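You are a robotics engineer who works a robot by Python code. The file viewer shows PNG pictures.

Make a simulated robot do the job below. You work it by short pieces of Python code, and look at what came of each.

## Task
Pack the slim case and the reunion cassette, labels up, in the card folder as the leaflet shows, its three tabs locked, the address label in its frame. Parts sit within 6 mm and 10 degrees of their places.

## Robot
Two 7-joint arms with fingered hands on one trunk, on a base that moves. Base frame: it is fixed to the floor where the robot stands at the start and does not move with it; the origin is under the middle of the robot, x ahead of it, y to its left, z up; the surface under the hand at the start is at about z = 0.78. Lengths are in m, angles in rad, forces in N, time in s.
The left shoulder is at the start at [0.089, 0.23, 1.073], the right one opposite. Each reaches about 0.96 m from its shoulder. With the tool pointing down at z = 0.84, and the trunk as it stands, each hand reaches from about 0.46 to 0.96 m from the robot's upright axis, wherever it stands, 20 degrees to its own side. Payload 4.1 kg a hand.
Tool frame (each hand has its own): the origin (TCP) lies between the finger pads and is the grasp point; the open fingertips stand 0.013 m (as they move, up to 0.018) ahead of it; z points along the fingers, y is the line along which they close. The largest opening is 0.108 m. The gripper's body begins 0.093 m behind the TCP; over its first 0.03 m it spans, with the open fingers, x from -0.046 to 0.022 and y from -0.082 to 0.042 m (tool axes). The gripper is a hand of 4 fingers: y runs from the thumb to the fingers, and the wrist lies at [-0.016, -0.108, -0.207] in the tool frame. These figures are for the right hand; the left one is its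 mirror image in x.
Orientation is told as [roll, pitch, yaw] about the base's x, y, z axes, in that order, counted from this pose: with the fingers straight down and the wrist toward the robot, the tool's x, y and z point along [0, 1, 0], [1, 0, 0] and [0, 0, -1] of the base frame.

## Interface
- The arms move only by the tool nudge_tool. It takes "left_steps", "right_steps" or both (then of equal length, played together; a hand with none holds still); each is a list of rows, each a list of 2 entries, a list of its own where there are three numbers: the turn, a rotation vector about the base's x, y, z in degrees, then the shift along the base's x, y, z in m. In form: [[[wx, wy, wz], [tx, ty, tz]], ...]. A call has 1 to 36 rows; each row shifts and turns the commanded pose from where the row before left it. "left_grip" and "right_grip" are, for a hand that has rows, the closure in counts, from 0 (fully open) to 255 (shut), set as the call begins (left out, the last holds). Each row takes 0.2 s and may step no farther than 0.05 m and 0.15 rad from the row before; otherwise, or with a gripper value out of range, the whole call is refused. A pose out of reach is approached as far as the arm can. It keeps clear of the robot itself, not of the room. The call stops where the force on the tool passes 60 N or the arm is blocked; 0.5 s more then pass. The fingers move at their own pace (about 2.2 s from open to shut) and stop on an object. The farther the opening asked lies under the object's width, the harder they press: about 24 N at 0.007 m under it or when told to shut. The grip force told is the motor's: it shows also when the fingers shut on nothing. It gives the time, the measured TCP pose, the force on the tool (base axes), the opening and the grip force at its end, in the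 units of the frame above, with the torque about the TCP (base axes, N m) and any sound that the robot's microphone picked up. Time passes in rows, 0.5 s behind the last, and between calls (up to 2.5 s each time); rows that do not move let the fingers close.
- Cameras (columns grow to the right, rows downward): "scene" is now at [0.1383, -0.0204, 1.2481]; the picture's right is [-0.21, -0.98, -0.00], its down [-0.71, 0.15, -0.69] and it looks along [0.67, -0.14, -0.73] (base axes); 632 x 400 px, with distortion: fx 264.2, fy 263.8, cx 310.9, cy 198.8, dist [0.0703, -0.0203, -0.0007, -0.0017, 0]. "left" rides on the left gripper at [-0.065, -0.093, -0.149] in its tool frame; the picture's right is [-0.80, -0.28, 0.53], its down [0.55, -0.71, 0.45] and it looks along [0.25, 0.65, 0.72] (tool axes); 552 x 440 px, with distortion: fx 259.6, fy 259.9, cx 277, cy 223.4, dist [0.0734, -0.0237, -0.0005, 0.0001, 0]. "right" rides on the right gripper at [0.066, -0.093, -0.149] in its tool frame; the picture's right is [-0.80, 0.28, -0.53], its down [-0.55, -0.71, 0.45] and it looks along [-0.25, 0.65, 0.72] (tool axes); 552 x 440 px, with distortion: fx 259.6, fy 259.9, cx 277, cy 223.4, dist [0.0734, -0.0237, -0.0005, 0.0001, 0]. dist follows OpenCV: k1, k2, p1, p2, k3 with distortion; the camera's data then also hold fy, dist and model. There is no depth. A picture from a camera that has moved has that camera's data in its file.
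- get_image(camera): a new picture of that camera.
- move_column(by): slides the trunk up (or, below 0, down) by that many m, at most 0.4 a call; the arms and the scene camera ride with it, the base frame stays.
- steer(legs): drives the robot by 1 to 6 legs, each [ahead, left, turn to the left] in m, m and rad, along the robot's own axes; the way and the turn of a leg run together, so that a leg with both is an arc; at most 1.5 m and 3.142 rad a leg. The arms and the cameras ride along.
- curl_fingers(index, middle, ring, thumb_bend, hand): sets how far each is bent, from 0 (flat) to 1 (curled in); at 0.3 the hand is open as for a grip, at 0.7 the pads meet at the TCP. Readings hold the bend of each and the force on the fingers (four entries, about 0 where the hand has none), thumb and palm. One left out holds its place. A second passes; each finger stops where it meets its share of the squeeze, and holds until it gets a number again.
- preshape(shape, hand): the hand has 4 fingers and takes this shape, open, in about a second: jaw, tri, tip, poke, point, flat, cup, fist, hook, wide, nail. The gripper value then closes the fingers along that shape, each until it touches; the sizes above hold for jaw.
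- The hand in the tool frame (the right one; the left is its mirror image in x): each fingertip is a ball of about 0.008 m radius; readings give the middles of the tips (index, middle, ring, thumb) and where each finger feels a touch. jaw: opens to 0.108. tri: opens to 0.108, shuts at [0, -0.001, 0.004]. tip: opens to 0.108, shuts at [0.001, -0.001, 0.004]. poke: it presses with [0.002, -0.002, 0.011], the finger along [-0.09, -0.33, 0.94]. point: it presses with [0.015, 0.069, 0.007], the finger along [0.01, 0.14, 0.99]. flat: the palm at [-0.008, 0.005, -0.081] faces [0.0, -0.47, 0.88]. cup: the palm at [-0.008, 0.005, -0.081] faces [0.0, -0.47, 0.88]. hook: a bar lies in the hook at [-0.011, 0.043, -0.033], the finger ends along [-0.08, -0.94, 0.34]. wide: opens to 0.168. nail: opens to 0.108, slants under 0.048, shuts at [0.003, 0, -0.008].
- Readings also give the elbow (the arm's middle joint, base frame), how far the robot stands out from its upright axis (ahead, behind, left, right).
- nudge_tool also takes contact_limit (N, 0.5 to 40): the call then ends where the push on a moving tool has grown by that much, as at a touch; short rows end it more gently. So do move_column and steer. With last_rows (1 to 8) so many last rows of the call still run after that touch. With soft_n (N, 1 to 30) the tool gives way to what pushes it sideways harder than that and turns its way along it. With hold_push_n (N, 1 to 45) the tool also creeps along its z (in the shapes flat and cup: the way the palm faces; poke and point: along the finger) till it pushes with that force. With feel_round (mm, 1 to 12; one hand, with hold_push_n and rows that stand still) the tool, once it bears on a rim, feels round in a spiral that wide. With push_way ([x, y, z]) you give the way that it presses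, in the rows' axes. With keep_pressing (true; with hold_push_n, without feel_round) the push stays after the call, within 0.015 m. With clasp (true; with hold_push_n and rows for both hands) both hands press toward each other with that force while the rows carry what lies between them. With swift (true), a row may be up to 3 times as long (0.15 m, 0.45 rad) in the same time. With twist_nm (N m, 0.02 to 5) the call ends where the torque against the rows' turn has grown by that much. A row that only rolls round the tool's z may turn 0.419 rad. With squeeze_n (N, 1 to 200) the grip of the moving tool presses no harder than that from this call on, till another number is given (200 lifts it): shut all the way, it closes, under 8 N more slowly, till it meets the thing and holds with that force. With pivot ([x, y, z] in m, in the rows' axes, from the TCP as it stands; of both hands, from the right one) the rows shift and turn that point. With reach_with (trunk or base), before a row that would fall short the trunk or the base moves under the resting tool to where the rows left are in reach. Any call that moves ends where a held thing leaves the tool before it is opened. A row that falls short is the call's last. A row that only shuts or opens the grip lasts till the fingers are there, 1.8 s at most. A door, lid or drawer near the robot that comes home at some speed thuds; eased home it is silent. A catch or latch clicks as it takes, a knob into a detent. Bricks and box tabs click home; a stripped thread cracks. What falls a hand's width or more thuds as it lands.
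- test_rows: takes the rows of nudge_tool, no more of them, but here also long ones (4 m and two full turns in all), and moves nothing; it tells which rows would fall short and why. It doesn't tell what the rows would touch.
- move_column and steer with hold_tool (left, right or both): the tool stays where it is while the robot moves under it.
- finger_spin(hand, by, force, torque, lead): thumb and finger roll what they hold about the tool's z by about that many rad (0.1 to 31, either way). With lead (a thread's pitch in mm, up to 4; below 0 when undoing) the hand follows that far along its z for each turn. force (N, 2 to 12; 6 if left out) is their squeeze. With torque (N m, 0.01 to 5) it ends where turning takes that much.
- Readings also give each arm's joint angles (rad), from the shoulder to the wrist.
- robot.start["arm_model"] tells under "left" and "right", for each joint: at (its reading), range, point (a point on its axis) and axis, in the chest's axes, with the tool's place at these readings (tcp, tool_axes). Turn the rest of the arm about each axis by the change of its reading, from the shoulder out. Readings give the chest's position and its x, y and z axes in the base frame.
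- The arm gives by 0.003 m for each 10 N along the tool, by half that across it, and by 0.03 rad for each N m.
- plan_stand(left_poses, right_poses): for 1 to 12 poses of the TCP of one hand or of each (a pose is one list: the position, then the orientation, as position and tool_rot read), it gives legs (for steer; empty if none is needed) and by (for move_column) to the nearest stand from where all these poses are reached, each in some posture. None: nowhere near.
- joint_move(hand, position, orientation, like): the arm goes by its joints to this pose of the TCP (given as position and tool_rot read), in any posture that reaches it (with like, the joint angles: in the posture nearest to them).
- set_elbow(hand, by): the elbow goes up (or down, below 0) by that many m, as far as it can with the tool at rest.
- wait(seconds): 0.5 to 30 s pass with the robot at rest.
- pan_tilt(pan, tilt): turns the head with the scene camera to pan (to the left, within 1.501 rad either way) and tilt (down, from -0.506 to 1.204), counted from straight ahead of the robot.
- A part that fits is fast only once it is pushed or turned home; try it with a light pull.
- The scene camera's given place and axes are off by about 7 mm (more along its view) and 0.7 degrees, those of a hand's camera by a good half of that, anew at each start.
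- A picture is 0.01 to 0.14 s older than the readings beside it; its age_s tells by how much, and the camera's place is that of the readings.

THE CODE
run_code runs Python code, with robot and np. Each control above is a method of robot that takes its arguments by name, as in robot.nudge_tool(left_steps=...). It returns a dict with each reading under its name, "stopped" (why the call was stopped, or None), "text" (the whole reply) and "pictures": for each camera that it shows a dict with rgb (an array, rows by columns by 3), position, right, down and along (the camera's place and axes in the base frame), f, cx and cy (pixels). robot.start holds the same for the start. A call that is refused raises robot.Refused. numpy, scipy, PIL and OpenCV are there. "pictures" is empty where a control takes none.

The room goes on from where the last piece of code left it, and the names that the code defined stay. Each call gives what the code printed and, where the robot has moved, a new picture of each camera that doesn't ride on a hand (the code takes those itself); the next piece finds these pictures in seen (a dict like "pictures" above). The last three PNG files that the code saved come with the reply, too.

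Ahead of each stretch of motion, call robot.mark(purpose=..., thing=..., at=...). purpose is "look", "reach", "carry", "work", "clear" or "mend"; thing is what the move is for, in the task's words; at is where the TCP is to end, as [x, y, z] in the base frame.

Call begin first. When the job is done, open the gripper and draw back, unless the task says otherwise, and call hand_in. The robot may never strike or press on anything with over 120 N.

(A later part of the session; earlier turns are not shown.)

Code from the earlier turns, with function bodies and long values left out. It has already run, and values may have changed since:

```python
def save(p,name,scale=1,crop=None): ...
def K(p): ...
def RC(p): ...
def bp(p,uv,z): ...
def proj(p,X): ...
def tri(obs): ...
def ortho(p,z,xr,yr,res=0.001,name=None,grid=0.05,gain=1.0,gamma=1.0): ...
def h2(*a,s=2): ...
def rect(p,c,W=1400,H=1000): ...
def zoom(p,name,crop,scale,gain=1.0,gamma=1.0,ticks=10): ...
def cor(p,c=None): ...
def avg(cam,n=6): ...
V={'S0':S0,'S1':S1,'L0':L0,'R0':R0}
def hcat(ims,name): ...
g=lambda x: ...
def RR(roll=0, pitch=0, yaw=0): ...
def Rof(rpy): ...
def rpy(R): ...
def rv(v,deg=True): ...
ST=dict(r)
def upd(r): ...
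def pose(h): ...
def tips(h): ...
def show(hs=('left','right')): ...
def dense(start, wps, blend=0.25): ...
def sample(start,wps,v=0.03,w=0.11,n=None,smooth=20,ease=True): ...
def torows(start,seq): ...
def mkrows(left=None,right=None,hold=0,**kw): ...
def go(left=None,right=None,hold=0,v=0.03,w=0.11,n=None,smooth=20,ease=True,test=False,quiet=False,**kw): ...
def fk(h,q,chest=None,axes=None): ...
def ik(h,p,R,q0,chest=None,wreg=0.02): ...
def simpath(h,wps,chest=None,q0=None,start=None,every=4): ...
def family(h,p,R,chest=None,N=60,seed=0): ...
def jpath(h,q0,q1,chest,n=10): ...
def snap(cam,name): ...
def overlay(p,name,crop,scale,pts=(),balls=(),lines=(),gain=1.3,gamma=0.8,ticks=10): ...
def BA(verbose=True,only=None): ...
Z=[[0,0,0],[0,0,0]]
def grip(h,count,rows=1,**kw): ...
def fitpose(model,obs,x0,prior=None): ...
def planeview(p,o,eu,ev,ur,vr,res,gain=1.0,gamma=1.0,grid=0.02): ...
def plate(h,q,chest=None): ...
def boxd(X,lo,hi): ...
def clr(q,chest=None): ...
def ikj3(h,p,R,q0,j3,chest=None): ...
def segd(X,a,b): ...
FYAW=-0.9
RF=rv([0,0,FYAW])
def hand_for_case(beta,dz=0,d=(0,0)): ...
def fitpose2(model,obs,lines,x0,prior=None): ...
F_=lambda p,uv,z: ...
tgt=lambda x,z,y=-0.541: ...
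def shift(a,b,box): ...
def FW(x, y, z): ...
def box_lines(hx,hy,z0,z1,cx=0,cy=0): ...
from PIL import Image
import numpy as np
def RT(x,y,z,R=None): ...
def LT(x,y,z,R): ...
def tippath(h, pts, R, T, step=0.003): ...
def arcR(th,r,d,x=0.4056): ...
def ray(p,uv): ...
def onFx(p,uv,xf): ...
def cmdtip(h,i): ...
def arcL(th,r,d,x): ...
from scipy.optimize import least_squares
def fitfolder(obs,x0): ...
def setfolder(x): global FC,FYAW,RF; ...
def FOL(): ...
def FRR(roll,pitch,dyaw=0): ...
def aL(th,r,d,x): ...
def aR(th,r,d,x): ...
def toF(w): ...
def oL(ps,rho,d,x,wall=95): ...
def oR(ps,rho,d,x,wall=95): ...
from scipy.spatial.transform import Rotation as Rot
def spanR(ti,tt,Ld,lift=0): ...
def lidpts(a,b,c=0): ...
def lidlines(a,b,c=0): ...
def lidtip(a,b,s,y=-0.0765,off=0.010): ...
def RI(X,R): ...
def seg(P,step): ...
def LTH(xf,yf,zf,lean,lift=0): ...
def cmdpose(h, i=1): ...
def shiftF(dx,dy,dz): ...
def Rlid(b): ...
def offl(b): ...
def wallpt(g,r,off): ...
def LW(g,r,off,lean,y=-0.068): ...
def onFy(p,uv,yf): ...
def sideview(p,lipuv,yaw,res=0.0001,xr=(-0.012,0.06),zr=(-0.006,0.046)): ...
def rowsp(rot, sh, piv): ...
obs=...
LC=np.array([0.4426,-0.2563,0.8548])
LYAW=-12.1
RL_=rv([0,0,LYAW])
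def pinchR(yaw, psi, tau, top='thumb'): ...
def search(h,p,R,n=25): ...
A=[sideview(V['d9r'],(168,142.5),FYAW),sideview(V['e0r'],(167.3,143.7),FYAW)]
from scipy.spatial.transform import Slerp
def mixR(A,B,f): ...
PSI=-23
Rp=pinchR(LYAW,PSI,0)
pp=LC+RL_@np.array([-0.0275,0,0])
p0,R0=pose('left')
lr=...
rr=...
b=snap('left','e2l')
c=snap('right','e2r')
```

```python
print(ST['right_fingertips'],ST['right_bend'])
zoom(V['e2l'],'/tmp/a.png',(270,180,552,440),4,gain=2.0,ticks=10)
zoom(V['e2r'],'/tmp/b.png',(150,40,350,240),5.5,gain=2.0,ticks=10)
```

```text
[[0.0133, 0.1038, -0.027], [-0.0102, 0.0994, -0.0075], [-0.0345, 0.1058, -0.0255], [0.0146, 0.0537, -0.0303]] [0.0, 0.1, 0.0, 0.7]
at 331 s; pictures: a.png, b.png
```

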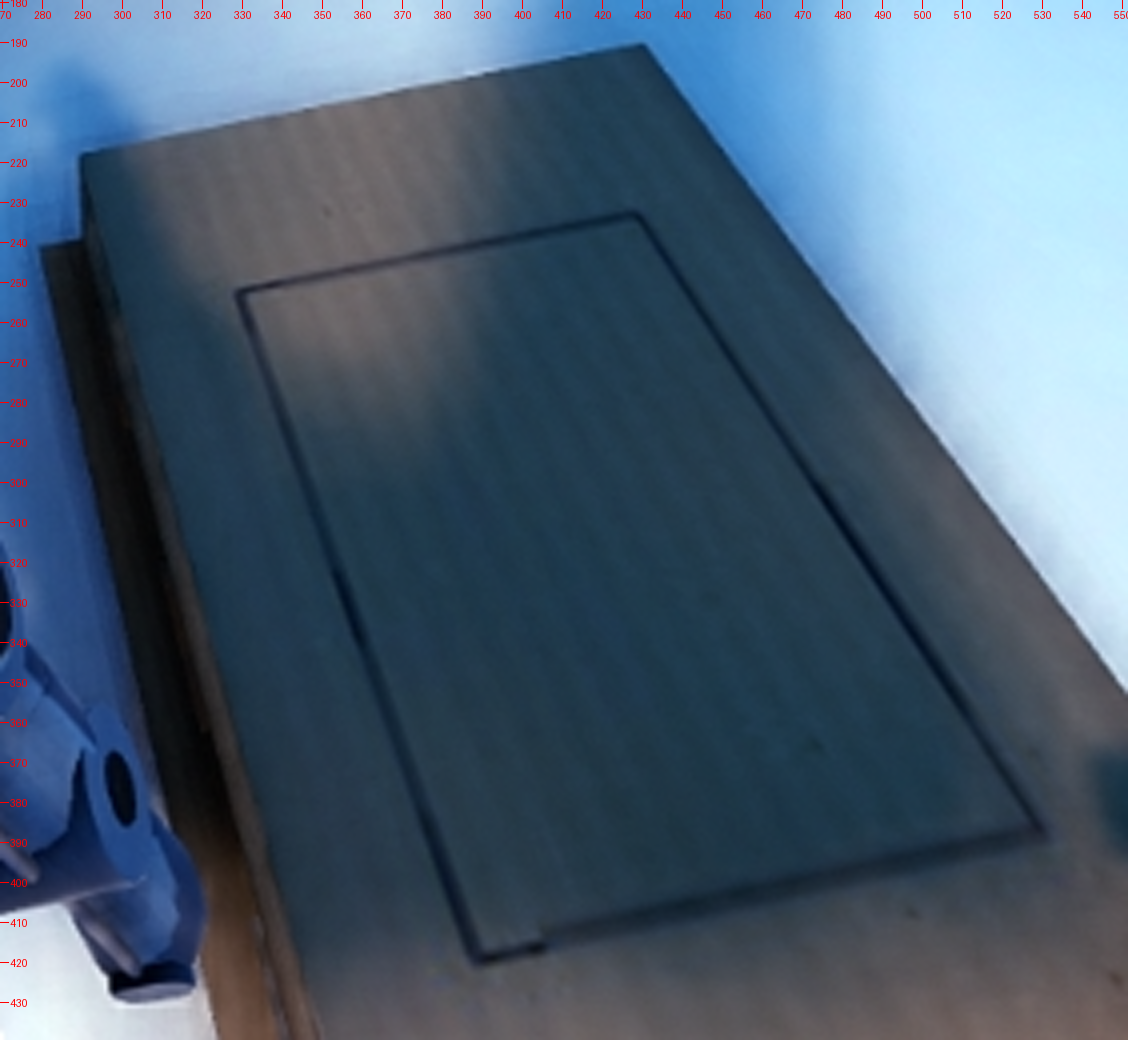

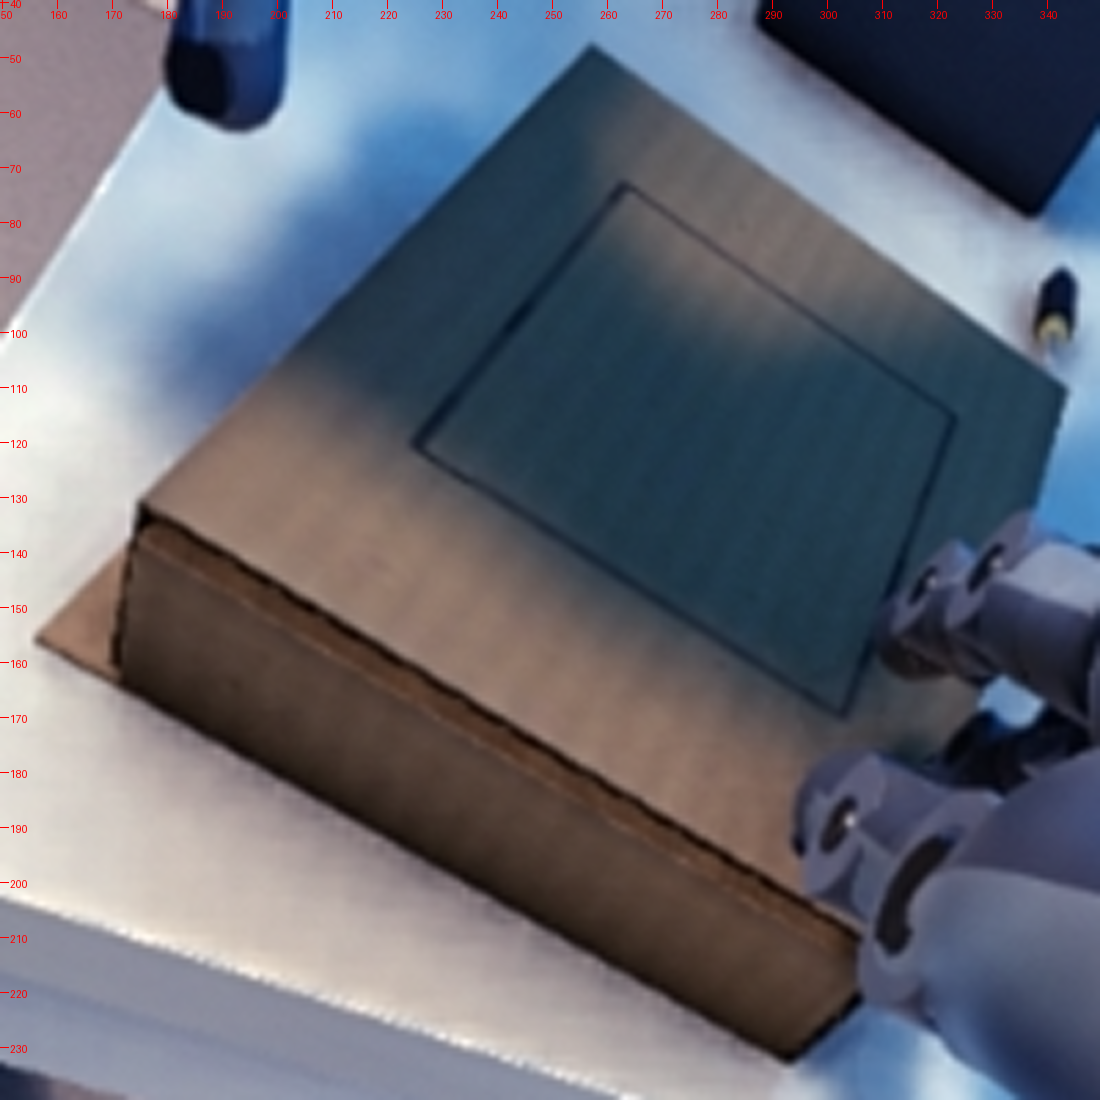

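```python
l,r=V['e2l'],V['e2r']
P={}
for n,a,b in [('lid FL',(289.3,218),(257,47.5)),('lid BL',(430.3,190.3),(343.7,110)),('FL',(329.3,252.3),(262.7,73)),('BL',(428.7,233),(323.2,115.3)),('FR',(389,419.5),(225,120.5)),('BR',(529.7,387),(303,169.2))]:
    X,e=tri([(l,np.array(a)),(r,np.array(b))]); P[n]=X; print(n,toF(X).round(4),e)
C=np.mean([P[k] for k in('FL','BL','FR','BR')],0); d=(P['BL']-P['FL']+P['BR']-P['FR'])[:2]; e=(P['FL']-P['FR']+P['BL']-P['BR'])[:2]
print(C,np.degrees(np.arctan2(d[1],d[0])),np.degrees(np.arctan2(-e[0],e[1])),np.linalg.norm(d)/2,np.linalg.norm(e)/2)
print('from start',np.linalg.norm(C[:2]-[0.408,-0.539]))
```

```text
lid FL [-0.0649  0.0864  0.0401] [array([-0.3,  0.2]), array([0.3, 0. ])]
lid BL [0.0675 0.0812 0.0389] [array([-0.,  0.]), array([ 0., -0.])]
FL [-0.0426  0.043   0.0407] [array([-0.8,  0.6]), array([0.7, 0. ])]
BL [0.0418 0.04   0.0395] [array([ 0., -0.]), array([-0.,  0.])]
FR [-0.0467 -0.0653  0.0411] [array([-0.9,  0.7]), array([0.7, 0.1])]
BR [ 0.0373 -0.0675  0.0402] [array([-0.1,  0. ]), array([ 0., -0.])]
[ 0.41570409 -0.57627177  0.82207094] -13.83134253987929 -14.339187730077503 0.08420552648949585 0.10800249871883179
from start 0.03805966627934557
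at 331 s; pictures: none, as the robot has not moved
```

```python
g=robot.get_image(camera='right'); print([k for k in g.keys()]); print(g['text'][:1500])
t=robot.test_rows(right_steps=[Z]); print(t['text'])
zoom(snap('right','e3r'),'/tmp/b.png',(150,40,400,240),4.5,gain=2.0,ticks=10)
```

```text
['stopped', 'text', 'taken', 'pictures']
taken
every row is in reach
right fingertips at the last pose, as now bent (base frame): [[0.44, -0.645, 0.846], [0.458, -0.656, 0.824], [0.487, -0.656, 0.84], [0.426, -0.694, 0.852]]
at 331 s; pictures: scene, b.png
```

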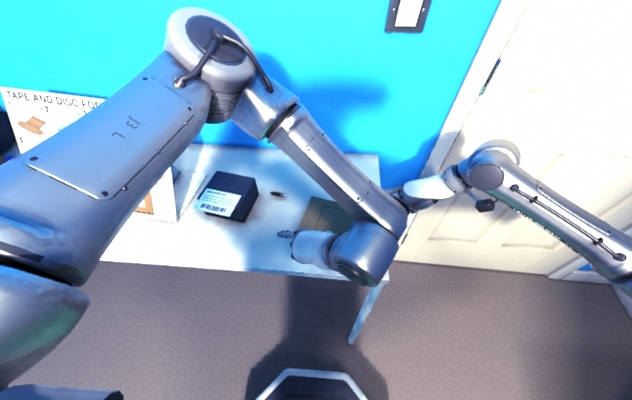

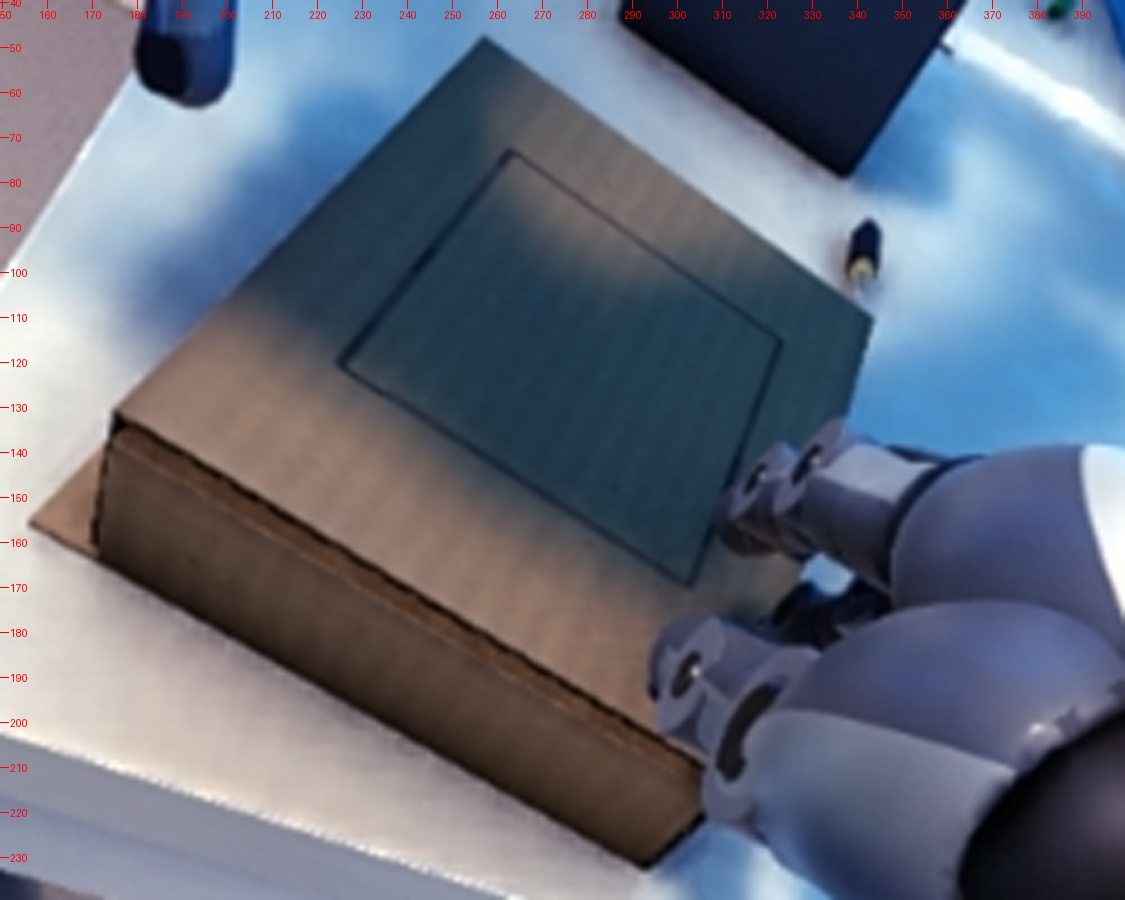

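```python
setfolder([0.4157,-0.5763,np.radians(-14.1)])
PTR=np.array([0.0157,0.0682,0.0])
def RP(xf,yf,zf,R): return (FW(xf,yf,zf)-R@PTR,R)
Rh=FRR(0,0)
pr,Rr0=pose('right'); p0,R0=pose('left')
wr=[(pr+[0,0.004,0.025],Rr0),RP(0.034,-0.03,0.095,Rh)]
wl=[(np.array([0.345,-0.44,0.875]),mixR(R0,Rp,0.3)),(np.array([0.35,-0.30,0.89]),mixR(R0,Rp,0.72))]
robot.mark(purpose="reach",thing="address label",at=pp.round(3).tolist())
go(left=wl,right=wr,left_grip=170,right_grip=0,quiet=True); show()
print(ST['left_fingertips'],ST['right_fingertips'])
b=snap('left','f0l'); c=snap('right','f0r')
LAB=[[LC+RL_@np.array(v) for v in [(-0.035,-0.05,0),(0.035,-0.05,0),(0.035,0.05,0),(-0.035,0.05,0),(-0.035,-0.05,0)]]]
FRM=lambda:[[FW(*v) for v in [(-0.0425,-0.055,0.038),(0.0425,-0.055,0.038),(0.0425,0.055,0.038),(-0.0425,0.055,0.038),(-0.0425,-0.055,0.038)]]]
overlay(c,'/tmp/a.png',(100,0,460,300),3,gain=2.0,ticks=10,lines=FRM())
overlay(b,'/tmp/b.png',(0,0,552,440),2,ticks=20,gain=1.5,lines=LAB)
```

```text
t 334.8 stopped None base [-0.1063, -0.5287, -0.007] chest [-0.1035, -0.5292, 1.1897]
left pos [0.3529, -0.3014, 0.8898] rpy [-41.2  66.3  95.9] F [-0.1, -0.1, 0.3] M [0.02, 0.01, 0.0] w 0.1037 gf 0.0 point
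   elbow [0.1722, 0.0371, 1.2572] q [1.347, 1.429, -1.847, 2.506, -2.735, 0.841, 1.004] ff [0.0, 0.0, 0.0, 0.1, 0.0, 0.0]
   tips [[0.3605, -0.2641, 0.833], [0.3003, -0.2736, 0.9117], [0.2856, -0.2807, 0.9125], [0.3394, -0.2638, 0.8711]]
right pos [0.4397, -0.6812, 0.8779] rpy [ 0.2  0.5 75.5] F [-1.3, -0.9, 0.5] M [-0.03, -0.02, -0.02] w 0.1035 gf 0.1 flat
   elbow [0.1889, -1.0223, 1.0011] q [0.62, 0.85, -0.616, 2.121, 1.299, -1.286, -0.255] ff [0.1, 0.0, 0.0, 0.0, 0.1, 0.0]
   tips [[0.4529, -0.5772, 0.904], [0.48, -0.5739, 0.8964], [0.4997, -0.5872, 0.9023], [0.4392, -0.6253, 0.9078]]
  >> left joints allow a turn about the tool's z of: [0.0, -0.524]
  >> right joints allow a turn about the tool's z of: [1.571, -3.142]
[[-0.0154, 0.0666, -0.0004], [0.0115, -0.0068, -0.062], [0.0262, -0.0098, -0.0685], [-0.0112, 0.0327, -0.0274]] [[0.0133, 0.1038, -0.027], [-0.0121, 0.1138, -0.0196], [-0.0345, 0.1058, -0.0255], [0.0146, 0.0537, -0.0303]]
at 335 s; pictures: scene, a.png, b.png
```

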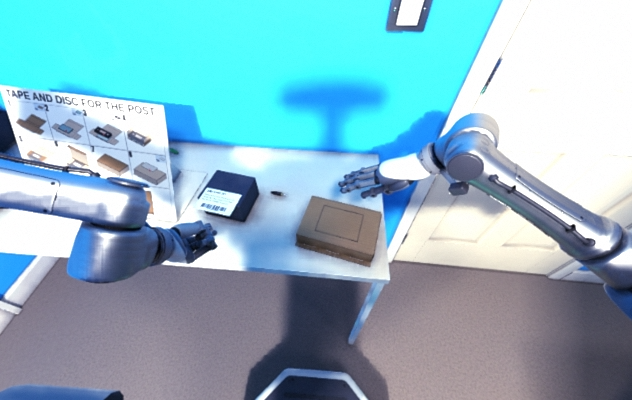

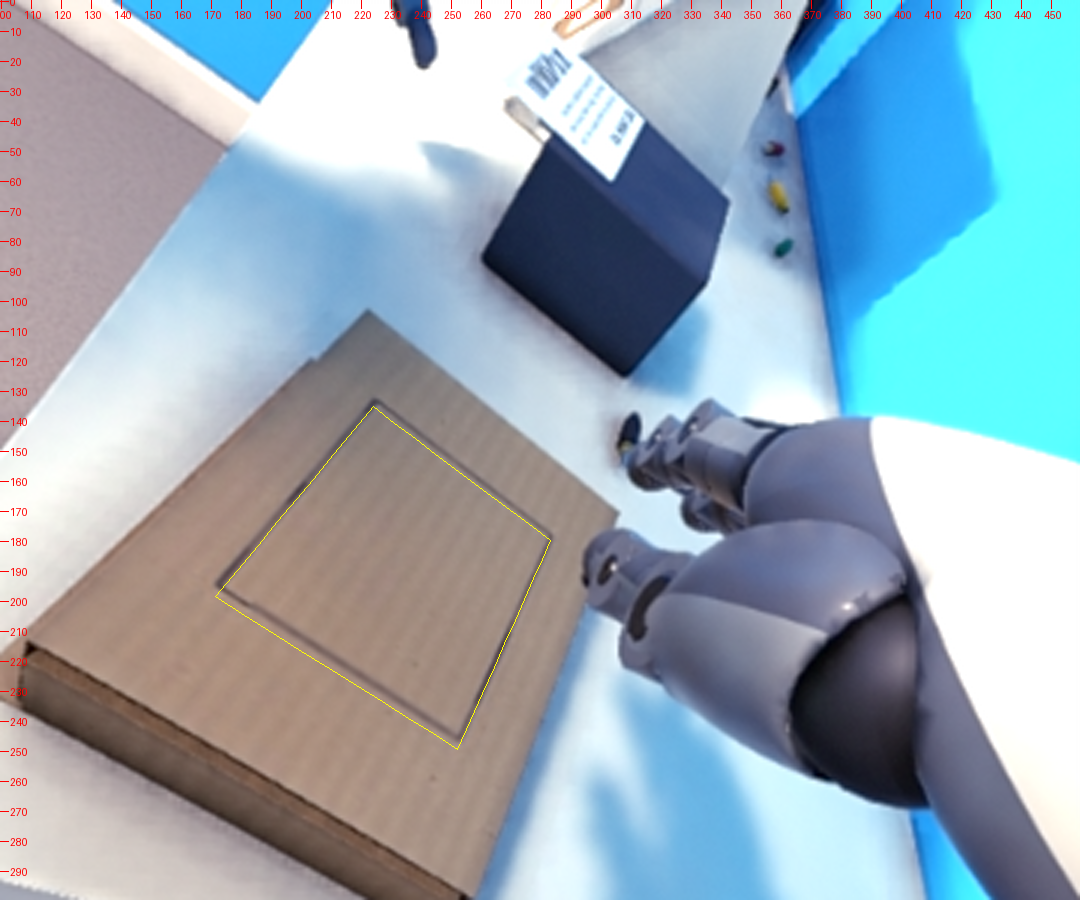

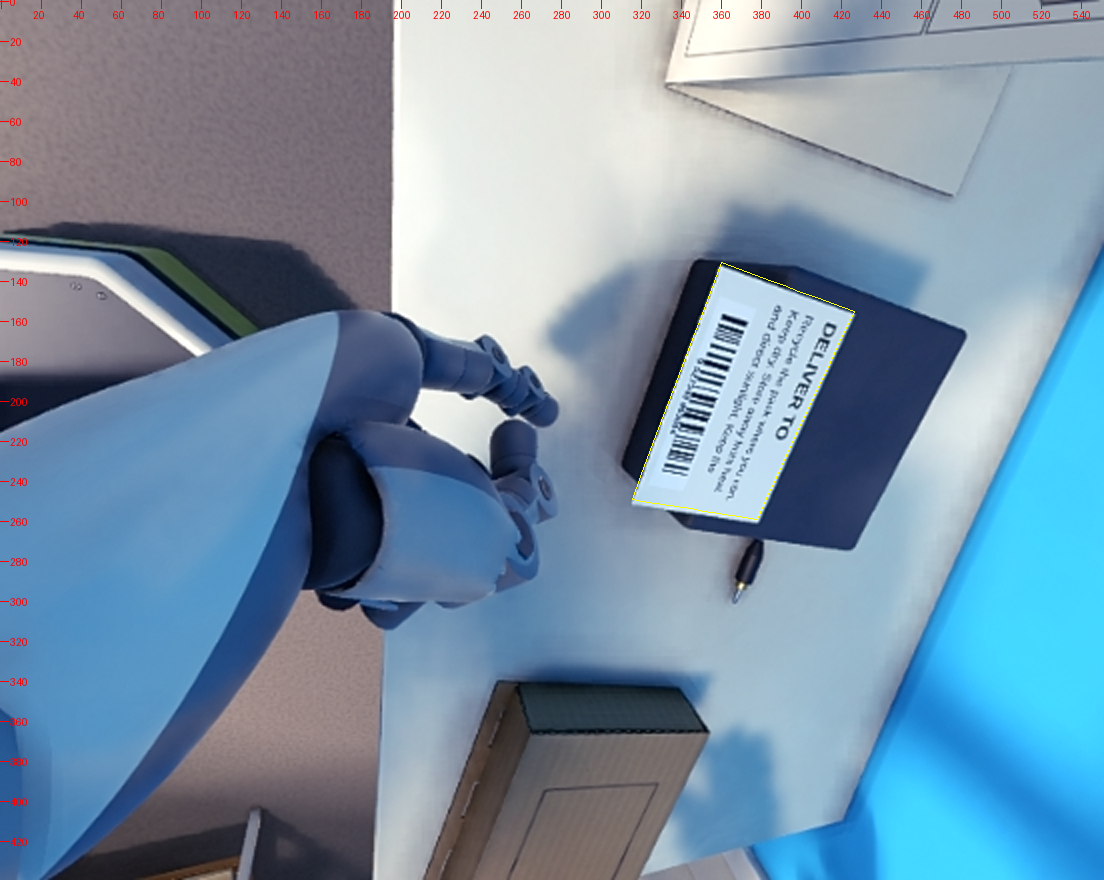

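```python
upd(robot.preshape(shape='jaw',hand='left')); upd(robot.preshape(shape='point',hand='right')); show()
l=V['f0l']
zoom(l,'/tmp/b.png',(300,120,440,280),7,gain=1.2,ticks=10)
```

```text
t 336.6 stopped None base [-0.1063, -0.5288, -0.007] chest [-0.1037, -0.5292, 1.1897]
left pos [0.3529, -0.3014, 0.89] rpy [-41.1  66.2  95.7] F [0.0, -0.2, 0.2] M [0.02, -0.03, -0.04] w 0.1043 gf 0.1 jaw
   elbow [0.1722, 0.0371, 1.2572] q [1.347, 1.429, -1.847, 2.506, -2.735, 0.841, 1.004] ff [0.0, 0.0, 0.1, 0.0, 0.1, 0.0]
   tips [[0.3591, -0.274, 0.8356], [0.3468, -0.2864, 0.8297], [0.331, -0.2951, 0.8252], [0.3528, -0.3318, 0.9435]]
right pos [0.4392, -0.6815, 0.8783] rpy [ 0.1  0.5 75.4] F [-0.5, -0.2, 0.1] M [-0.01, 0.04, 0.03] w 0.0 gf 0.0 point
   elbow [0.1895, -1.0236, 0.9997] q [0.62, 0.852, -0.614, 2.122, 1.299, -1.286, -0.253] ff [0.1, 0.0, 0.1, 0.0, 0.0, 0.0]
   tips [[0.4421, -0.6098, 0.8789], [0.4482, -0.6927, 0.9329], [0.4633, -0.6984, 0.9404], [0.4373, -0.6437, 0.9076]]
at 337 s; pictures: scene, b.png
```

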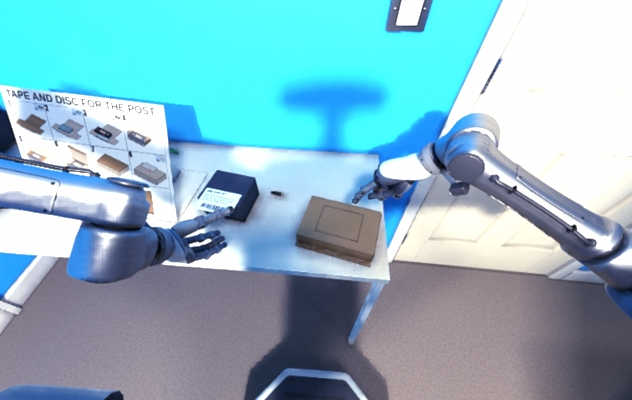

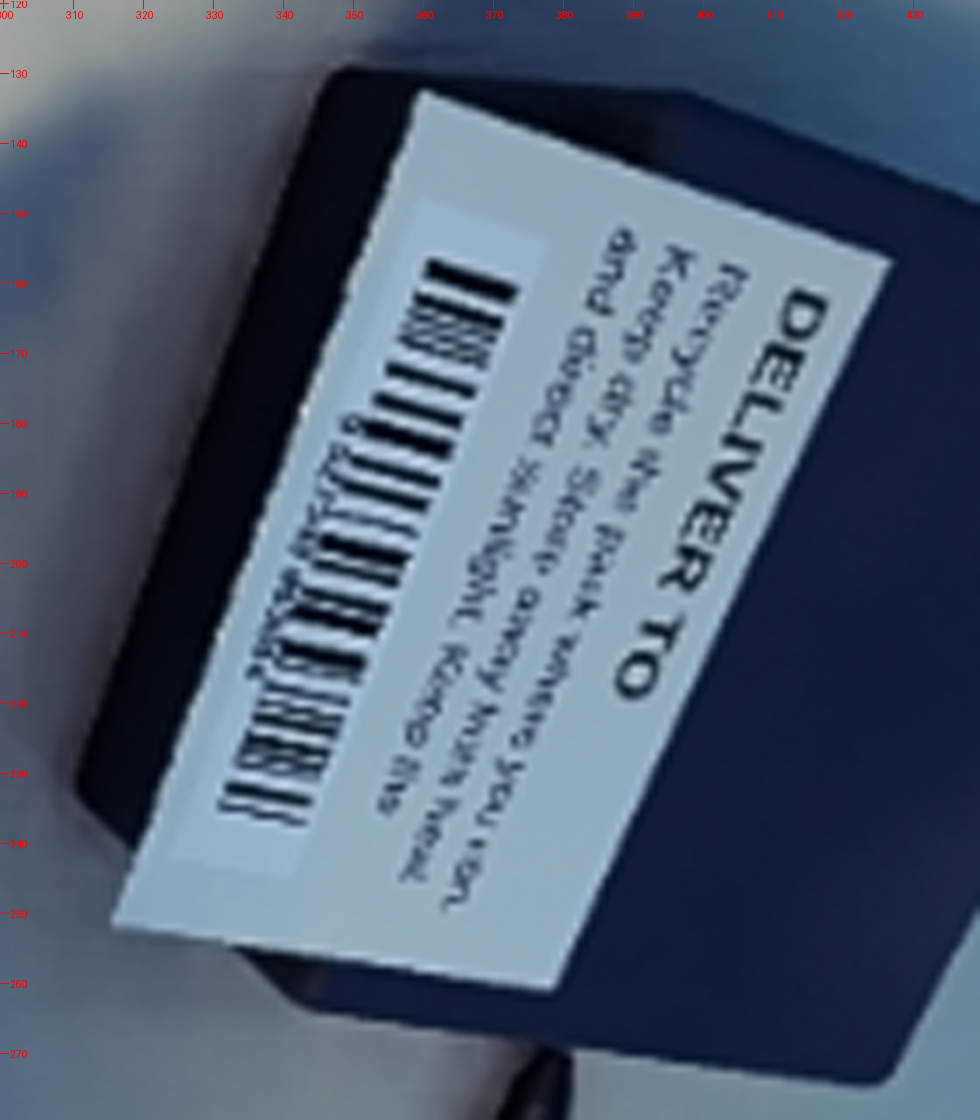

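```python
new={'NL':(359.3,132),'FL':(427,157),'FR':(378.3,261.2),'NR':(315.3,251.3)}
loc={'NR':(-0.035,-0.05),'FR':(0.035,-0.05),'NL':(-0.035,0.05),'FL':(0.035,0.05)}
OB=[(k,u,loc[n]) for n in loc for k,u in obs[n] if k not in('c0s','c5r')]+[('f0l',new[n],loc[n]) for n in loc]*2
def fitlab(OB,x0,free=(0,1,2,3),size=True):
    def res(x):
        R=rv([0,0,x[3]]); e=[]
        for k,u,f in OB: e+=list(proj(V[k],x[:3]+R@np.array([f[0]*x[4],f[1]*x[5],0]))[0]-np.array(u))
        return np.array(e)
    o=least_squares(res,x0); print(o.x.round(4),'rms',np.sqrt(np.mean(o.fun**2)).round(2)); return o.x
x=fitlab(OB,np.r_[LC,LYAW,1,1])
LC=x[:3].copy(); LYAW=x[3]; RL_=rv([0,0,LYAW]); LW2,LL2=0.035*x[4],0.05*x[5]
Rp=pinchR(LYAW,PSI,0); pp=LC+RL_@np.array([-LW2+0.0075,0,0]); pre=pp-0.024*Rp[:,2]
p0,R0=pose('left')
wl=[(np.array([0.365,-0.252,0.872]),mixR(R0,Rp,0.7)),(pre,Rp)]
go(left=wl,test=True)
robot.mark(purpose="reach",thing="address label",at=pp.round(3).tolist())
go(left=wl,v=0.015,w=0.06,left_grip=180); print(ST['left_fingertips'])
b=snap('left','f1l')
LAB=lambda:[[LC+RL_@np.array(v) for v in [(-LW2,-LL2,0),(LW2,-LL2,0),(LW2,LL2,0),(-LW2,LL2,0),(-LW2,-LL2,0)]]]
overlay(b,'/tmp/b.png',(200,100,500,400),3.5,ticks=10,gain=1.3,lines=LAB(),pts=list(tips('left')))
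```

```text
[  0.4423  -0.2571   0.8552 -12.0125   1.0031   0.9917] rms 0.83
7 rows: every row is in reach
left fingertips at the last pose, as now bent (base frame): [[0.402, -0.232, 0.794], [0.392, -0.247, 0.794], [0.378, -0.259, 0.793], [0.392, -0.243, 0.916]]
t 339.1 stopped None base [-0.1064, -0.5288, -0.007] chest [-0.1036, -0.5286, 1.1931]
left pos [0.3939, -0.2387, 0.8534] rpy [  62.6   89.8 -152.6] F [0.2, 1.5, 0.2] M [-0.01, 0.02, -0.03] w 0.0334 gf 0.1 jaw
   elbow [0.0599, 0.0828, 1.1696] q [0.454, 1.524, -1.056, 2.208, -2.887, 0.293, 1.054] ff [0.0, 0.0, 0.0, 0.1, 0.0, 0.1]
   tips [[0.4035, -0.2343, 0.829], [0.391, -0.2493, 0.8304], [0.3781, -0.2605, 0.8294], [0.3956, -0.2424, 0.879]]
  >> left joints allow a turn about the tool's z of: [3.491, -2.967]
[[-0.0092, 0.0244, 0.0054], [0.0102, 0.023, 0.0038], [0.0268, 0.0241, -0.0003], [0.0021, -0.0256, 0.0035]]
at 339 s; pictures: scene, b.png
```

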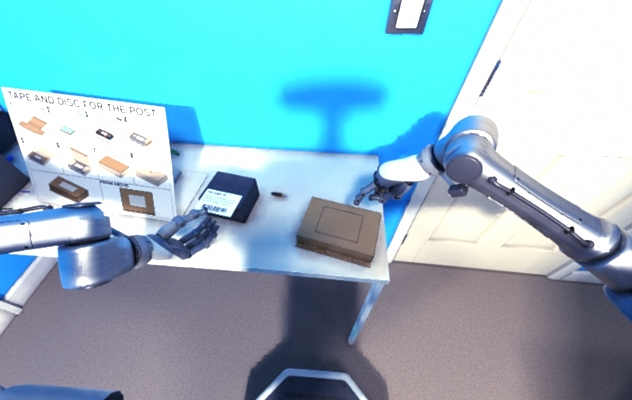

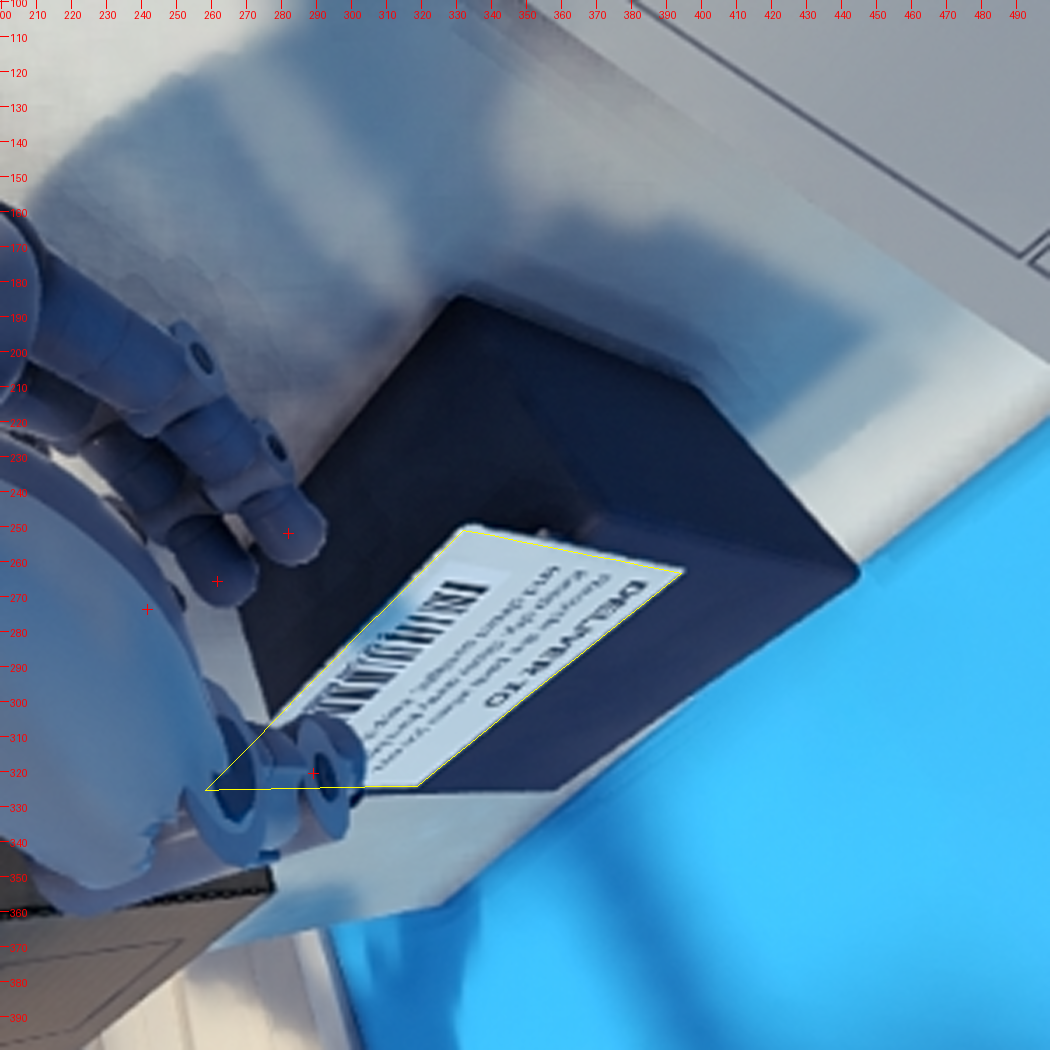

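```python
tgt=pp+np.array([0,0,0.0005])
go(left=[(tgt,Rp)],v=0.008,left_grip=205,squeeze_n=12)
print('tips in label frame',((tips('left')-LC)@RL_).round(4).tolist(), 'tcp err',(pose('left')[0]-tgt).round(4))
b=snap('left','f2l')
overlay(b,'/tmp/b.png',(200,170,420,360),4.5,ticks=10,gain=1.3,lines=LAB(),pts=list(tips('left')))
```

```text
t 340.6 stopped None base [-0.1063, -0.5287, -0.007] chest [-0.1035, -0.5285, 1.1926]
left pos [0.416, -0.2494, 0.8566] rpy [-152.3   90.    -7. ] F [-0.2, -0.3, -0.8] M [0.04, 0.0, 0.01] w 0.022 gf 0.0 jaw
   elbow [0.0652, 0.0768, 1.1479] q [0.415, 1.461, -0.958, 2.143, -2.663, 0.309, 0.817] ff [0.0, 0.0, 0.0, 0.0, 0.0, 0.0]
   tips [[0.4248, -0.2444, 0.8387], [0.4139, -0.2596, 0.839], [0.4006, -0.2715, 0.8375], [0.4172, -0.2524, 0.8754]]
  >> left joints allow a turn about the tool's z of: [0.524, -0.175]
tips in label frame [[-0.0198, 0.0087, -0.0165], [-0.0273, -0.0084, -0.0162], [-0.0378, -0.0227, -0.0177], [-0.0256, -0.0007, 0.0202]] tcp err [0.0007 0.0019 0.0009]
at 341 s; pictures: scene, b.png
```

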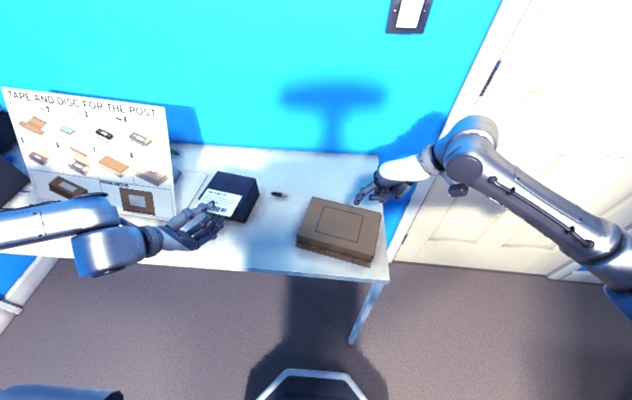

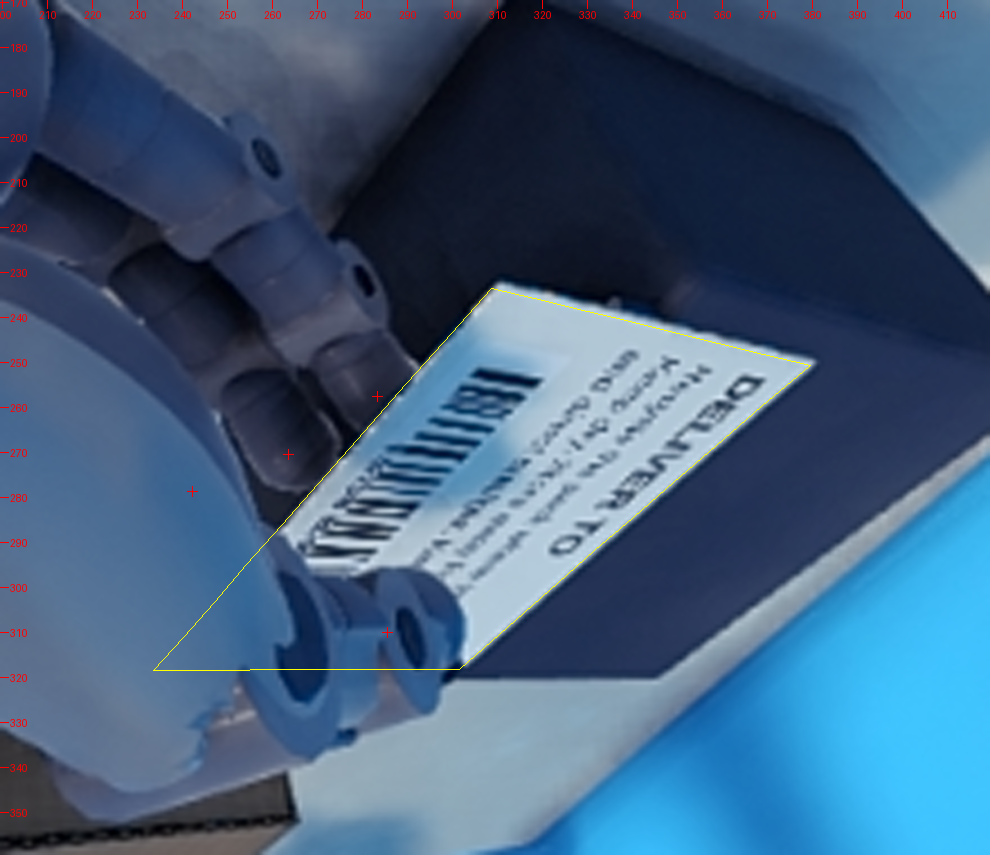

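```python
upd(robot.nudge_tool(left_steps=[Z,Z],left_grip=255,squeeze_n=12)); show('left')
print('tips in label frame',((tips('left')-LC)@RL_).round(4).tolist()); print(ST['left_fingertips'])
b=snap('left','f3l')
overlay(b,'/tmp/b.png',(200,170,420,360),4.5,ticks=10,gain=1.3,lines=LAB(),pts=list(tips('left')))
```

```text
t 342.3 stopped None base [-0.1063, -0.5288, -0.007] chest [-0.1044, -0.5286, 1.1925]
left pos [0.4161, -0.2491, 0.8567] rpy [-147.7   89.9   -2.5] F [0.5, -0.6, 0.0] M [0.03, -0.02, -0.01] w 0.0003 gf 12.4 jaw
   elbow [0.0652, 0.0768, 1.1479] q [0.415, 1.461, -0.958, 2.143, -2.663, 0.309, 0.819] ff [4.4, 3.4, 0.5, 0.1, 8.8, 0.0]
   tips [[0.4243, -0.245, 0.8496], [0.4142, -0.2594, 0.849], [0.4011, -0.2721, 0.8535], [0.4194, -0.2489, 0.8613]]
  >> left_mean force: [0.02, 0.09, 0.09]
  >> left_touch: [[-0.0083, 0.0017, 0.0041], [0.0092, 0.0021, 0.0039], [0.021, 0.0017, 0.0], [-0.0022, 0.0015, 0.0027]]
  >> right_mean force: [-0.02, 0.21, -0.13]
  >> left joints allow a turn about the tool's z of: [0.524, -0.175]
tips in label frame [[-0.0201, 0.008, -0.0056], [-0.027, -0.0081, -0.0062], [-0.0372, -0.0232, -0.0017], [-0.0241, 0.0032, 0.0061]]
[[-0.008, 0.0071, 0.0044], [0.0095, 0.0077, 0.0043], [0.0274, 0.0032, 0.0008], [-0.002, -0.0046, 0.0026]]
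at 342 s; pictures: scene, b.png
```

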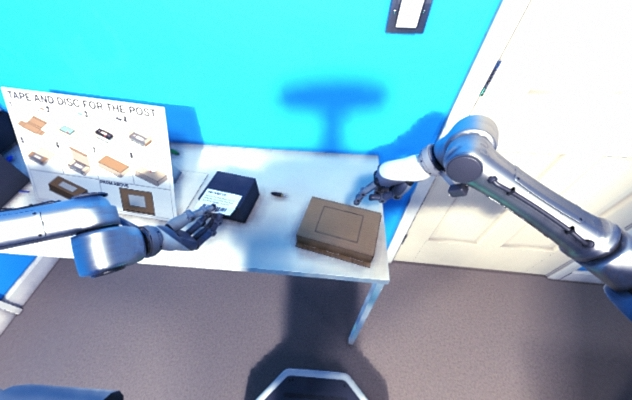

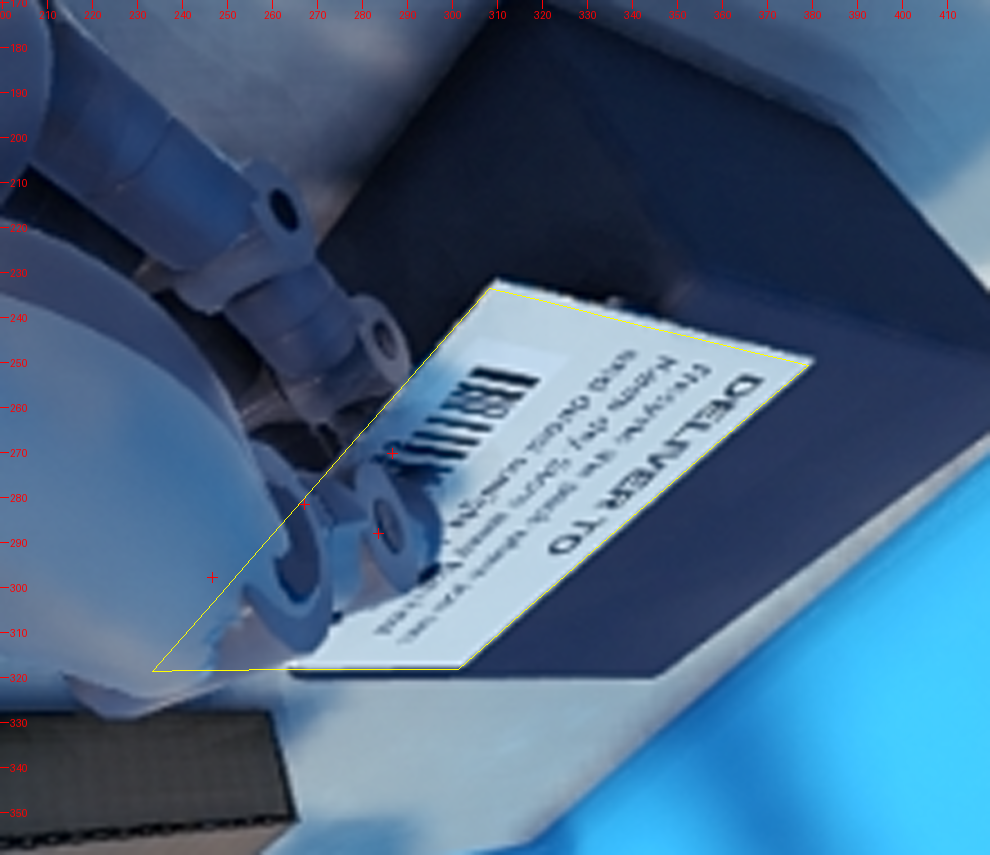

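```python
pg,Rg=pose('left'); LAB_T=(Rg.T@(LC-pg),Rg.T@RL_)   # label pose in the tool frame
print(LAB_T[0].round(4))
sh=lambda dx,dz:[[0,0,0],(RL_@np.array([dx,0,dz])).round(6).tolist()]
robot.mark(purpose="carry",thing="address label",at=(pg+RL_@np.array([-0.016,0,0.014])).round(3).tolist())
lr=[sh(-0.0015,0.0007),sh(-0.002,0.001),sh(-0.003,0.002),sh(-0.003,0.003),sh(-0.003,0.0035),sh(-0.003,0.004)]
upd(robot.nudge_tool(left_steps=lr,contact_limit=8)); show('left'); print(ST['left_fingertips'])
b=snap('left','f4l')
def labW(p=None,R=None):
    if p is None: p,R=pose('left')
    c=p+R@LAB_T[0]; Q=R@LAB_T[1]; return [[c+Q@np.array(v) for v in [(-LW2,-LL2,0),(LW2,-LL2,0),(LW2,LL2,0),(-LW2,LL2,0),(-LW2,-LL2,0)]]]
overlay(b,'/tmp/b.png',(200,170,420,360),4.5,ticks=10,gain=1.3,lines=labW(),pts=list(tips('left')))
```

```text
[-0.0084  0.0016  0.0261]
t 343.6 stopped stopped in row 4 (left hand): the force on the tool changed by as much as was asked; the commanded pose now lies on the row's line, as far along as the tool got base [-0.1064, -0.5287, -0.007] chest [-0.1031, -0.5282, 1.1931]
left pos [0.4153, -0.2486, 0.8578] rpy [-128.3   90.    17.1] F [3.4, 0.4, -2.0] M [0.03, -0.01, -0.02] w 0.0003 gf 12.3 jaw
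   elbow [0.0533, 0.078, 1.1442] q [0.353, 1.449, -0.887, 2.133, -2.58, 0.309, 0.712] ff [5.9, 4.0, 0.2, 0.0, 8.4, 0.0]
   tips [[0.4239, -0.2439, 0.8498], [0.4126, -0.259, 0.8499], [0.4004, -0.2716, 0.8546], [0.4186, -0.2497, 0.862]]
  >> left_touch: [[-0.0081, 0.0035, 0.0038], [0.0102, 0.0024, 0.005], -, [-0.0018, 0.0017, 0.0013]]
  >> left joints allow a turn about the tool's z of: [0.524, -0.175]
  >> stopped in row 4 (left hand): the force on the tool changed by as much as was asked; the commanded pose now lies on the row's line, as far along as the tool got
[[-0.0087, 0.008, 0.0044], [0.0101, 0.0079, 0.0037], [0.0274, 0.0032, 0.0008], [-0.001, -0.0042, 0.0033]]
at 344 s; pictures: scene, b.png
```

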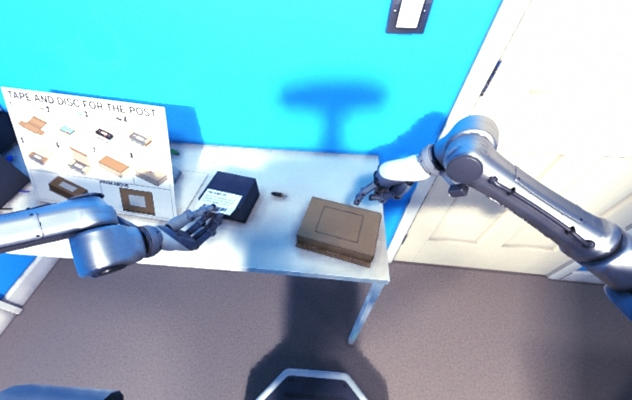

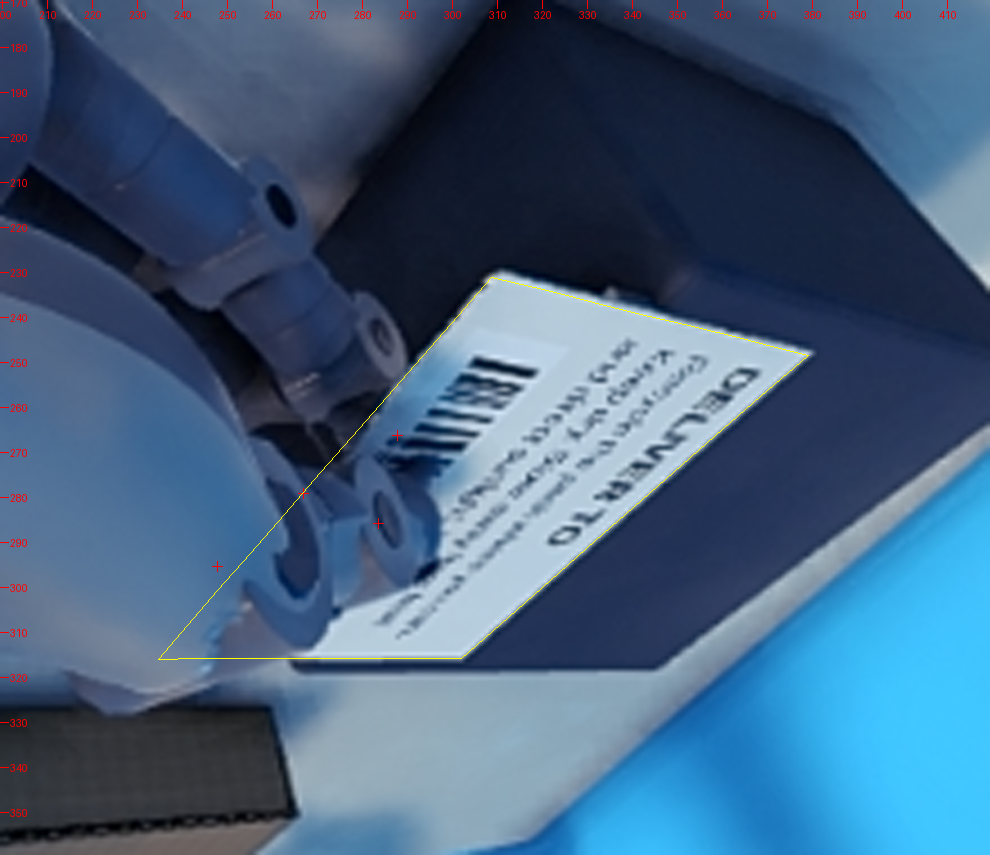

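```python
rot=(RL_@np.array([0,0.9,0])).round(4).tolist()
lr=[[[0,0,0],(RL_@np.array([0.0012,0,0])).round(6).tolist()]]+[[rot,[0,0,0.0012]]]*9
robot.mark(purpose="work",thing="address label (peel it off the dispenser)",at=(pose('left')[0]+[0,0,0.011]).round(3).tolist())
upd(robot.nudge_tool(left_steps=lr,contact_limit=10,squeeze_n=20)); show('left'); print(ST['left_fingertips'])
b=snap('left','f5l')
overlay(b,'/tmp/b.png',(200,150,460,360),4,ticks=10,gain=1.3,lines=labW(),pts=list(tips('left')))
```

```text
t 345.8 stopped stopped in row 9 (left hand): the force on the tool changed by as much as was asked; the commanded pose now lies on the row's line, as far along as the tool got base [-0.1064, -0.5287, -0.007] chest [-0.1034, -0.5279, 1.1932]
left pos [0.4158, -0.2473, 0.8625] rpy [ 22.1  84.1 167.8] F [-0.7, 0.1, -5.2] M [0.08, 0.07, 0.0] w 0.0003 gf 19.6 jaw
   elbow [0.0761, 0.0778, 1.1708] q [0.538, 1.497, -1.061, 2.119, -2.356, 0.332, 0.614] ff [12.8, 6.9, 0.4, 0.0, 14.4, 0.1]
   tips [[0.4215, -0.2442, 0.8539], [0.4126, -0.2572, 0.8553], [0.4007, -0.2703, 0.8603], [0.4188, -0.2476, 0.8662]]
  >> left_touch: [[-0.0067, 0.0036, 0.0057], [0.0096, 0.0028, 0.0049], -, [-0.001, 0.0019, 0.0005]]
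  >> left joints allow a turn about the tool's z of: [0.524, 0.0]
  >> stopped in row 9 (left hand): the force on the tool changed by as much as was asked; the commanded pose now lies on the row's line, as far along as the tool got
[[-0.0061, 0.008, 0.0037], [0.0097, 0.0073, 0.0037], [0.0274, 0.0032, 0.0008], [-0.0013, -0.004, 0.0023]]
at 346 s; pictures: scene, b.png
```

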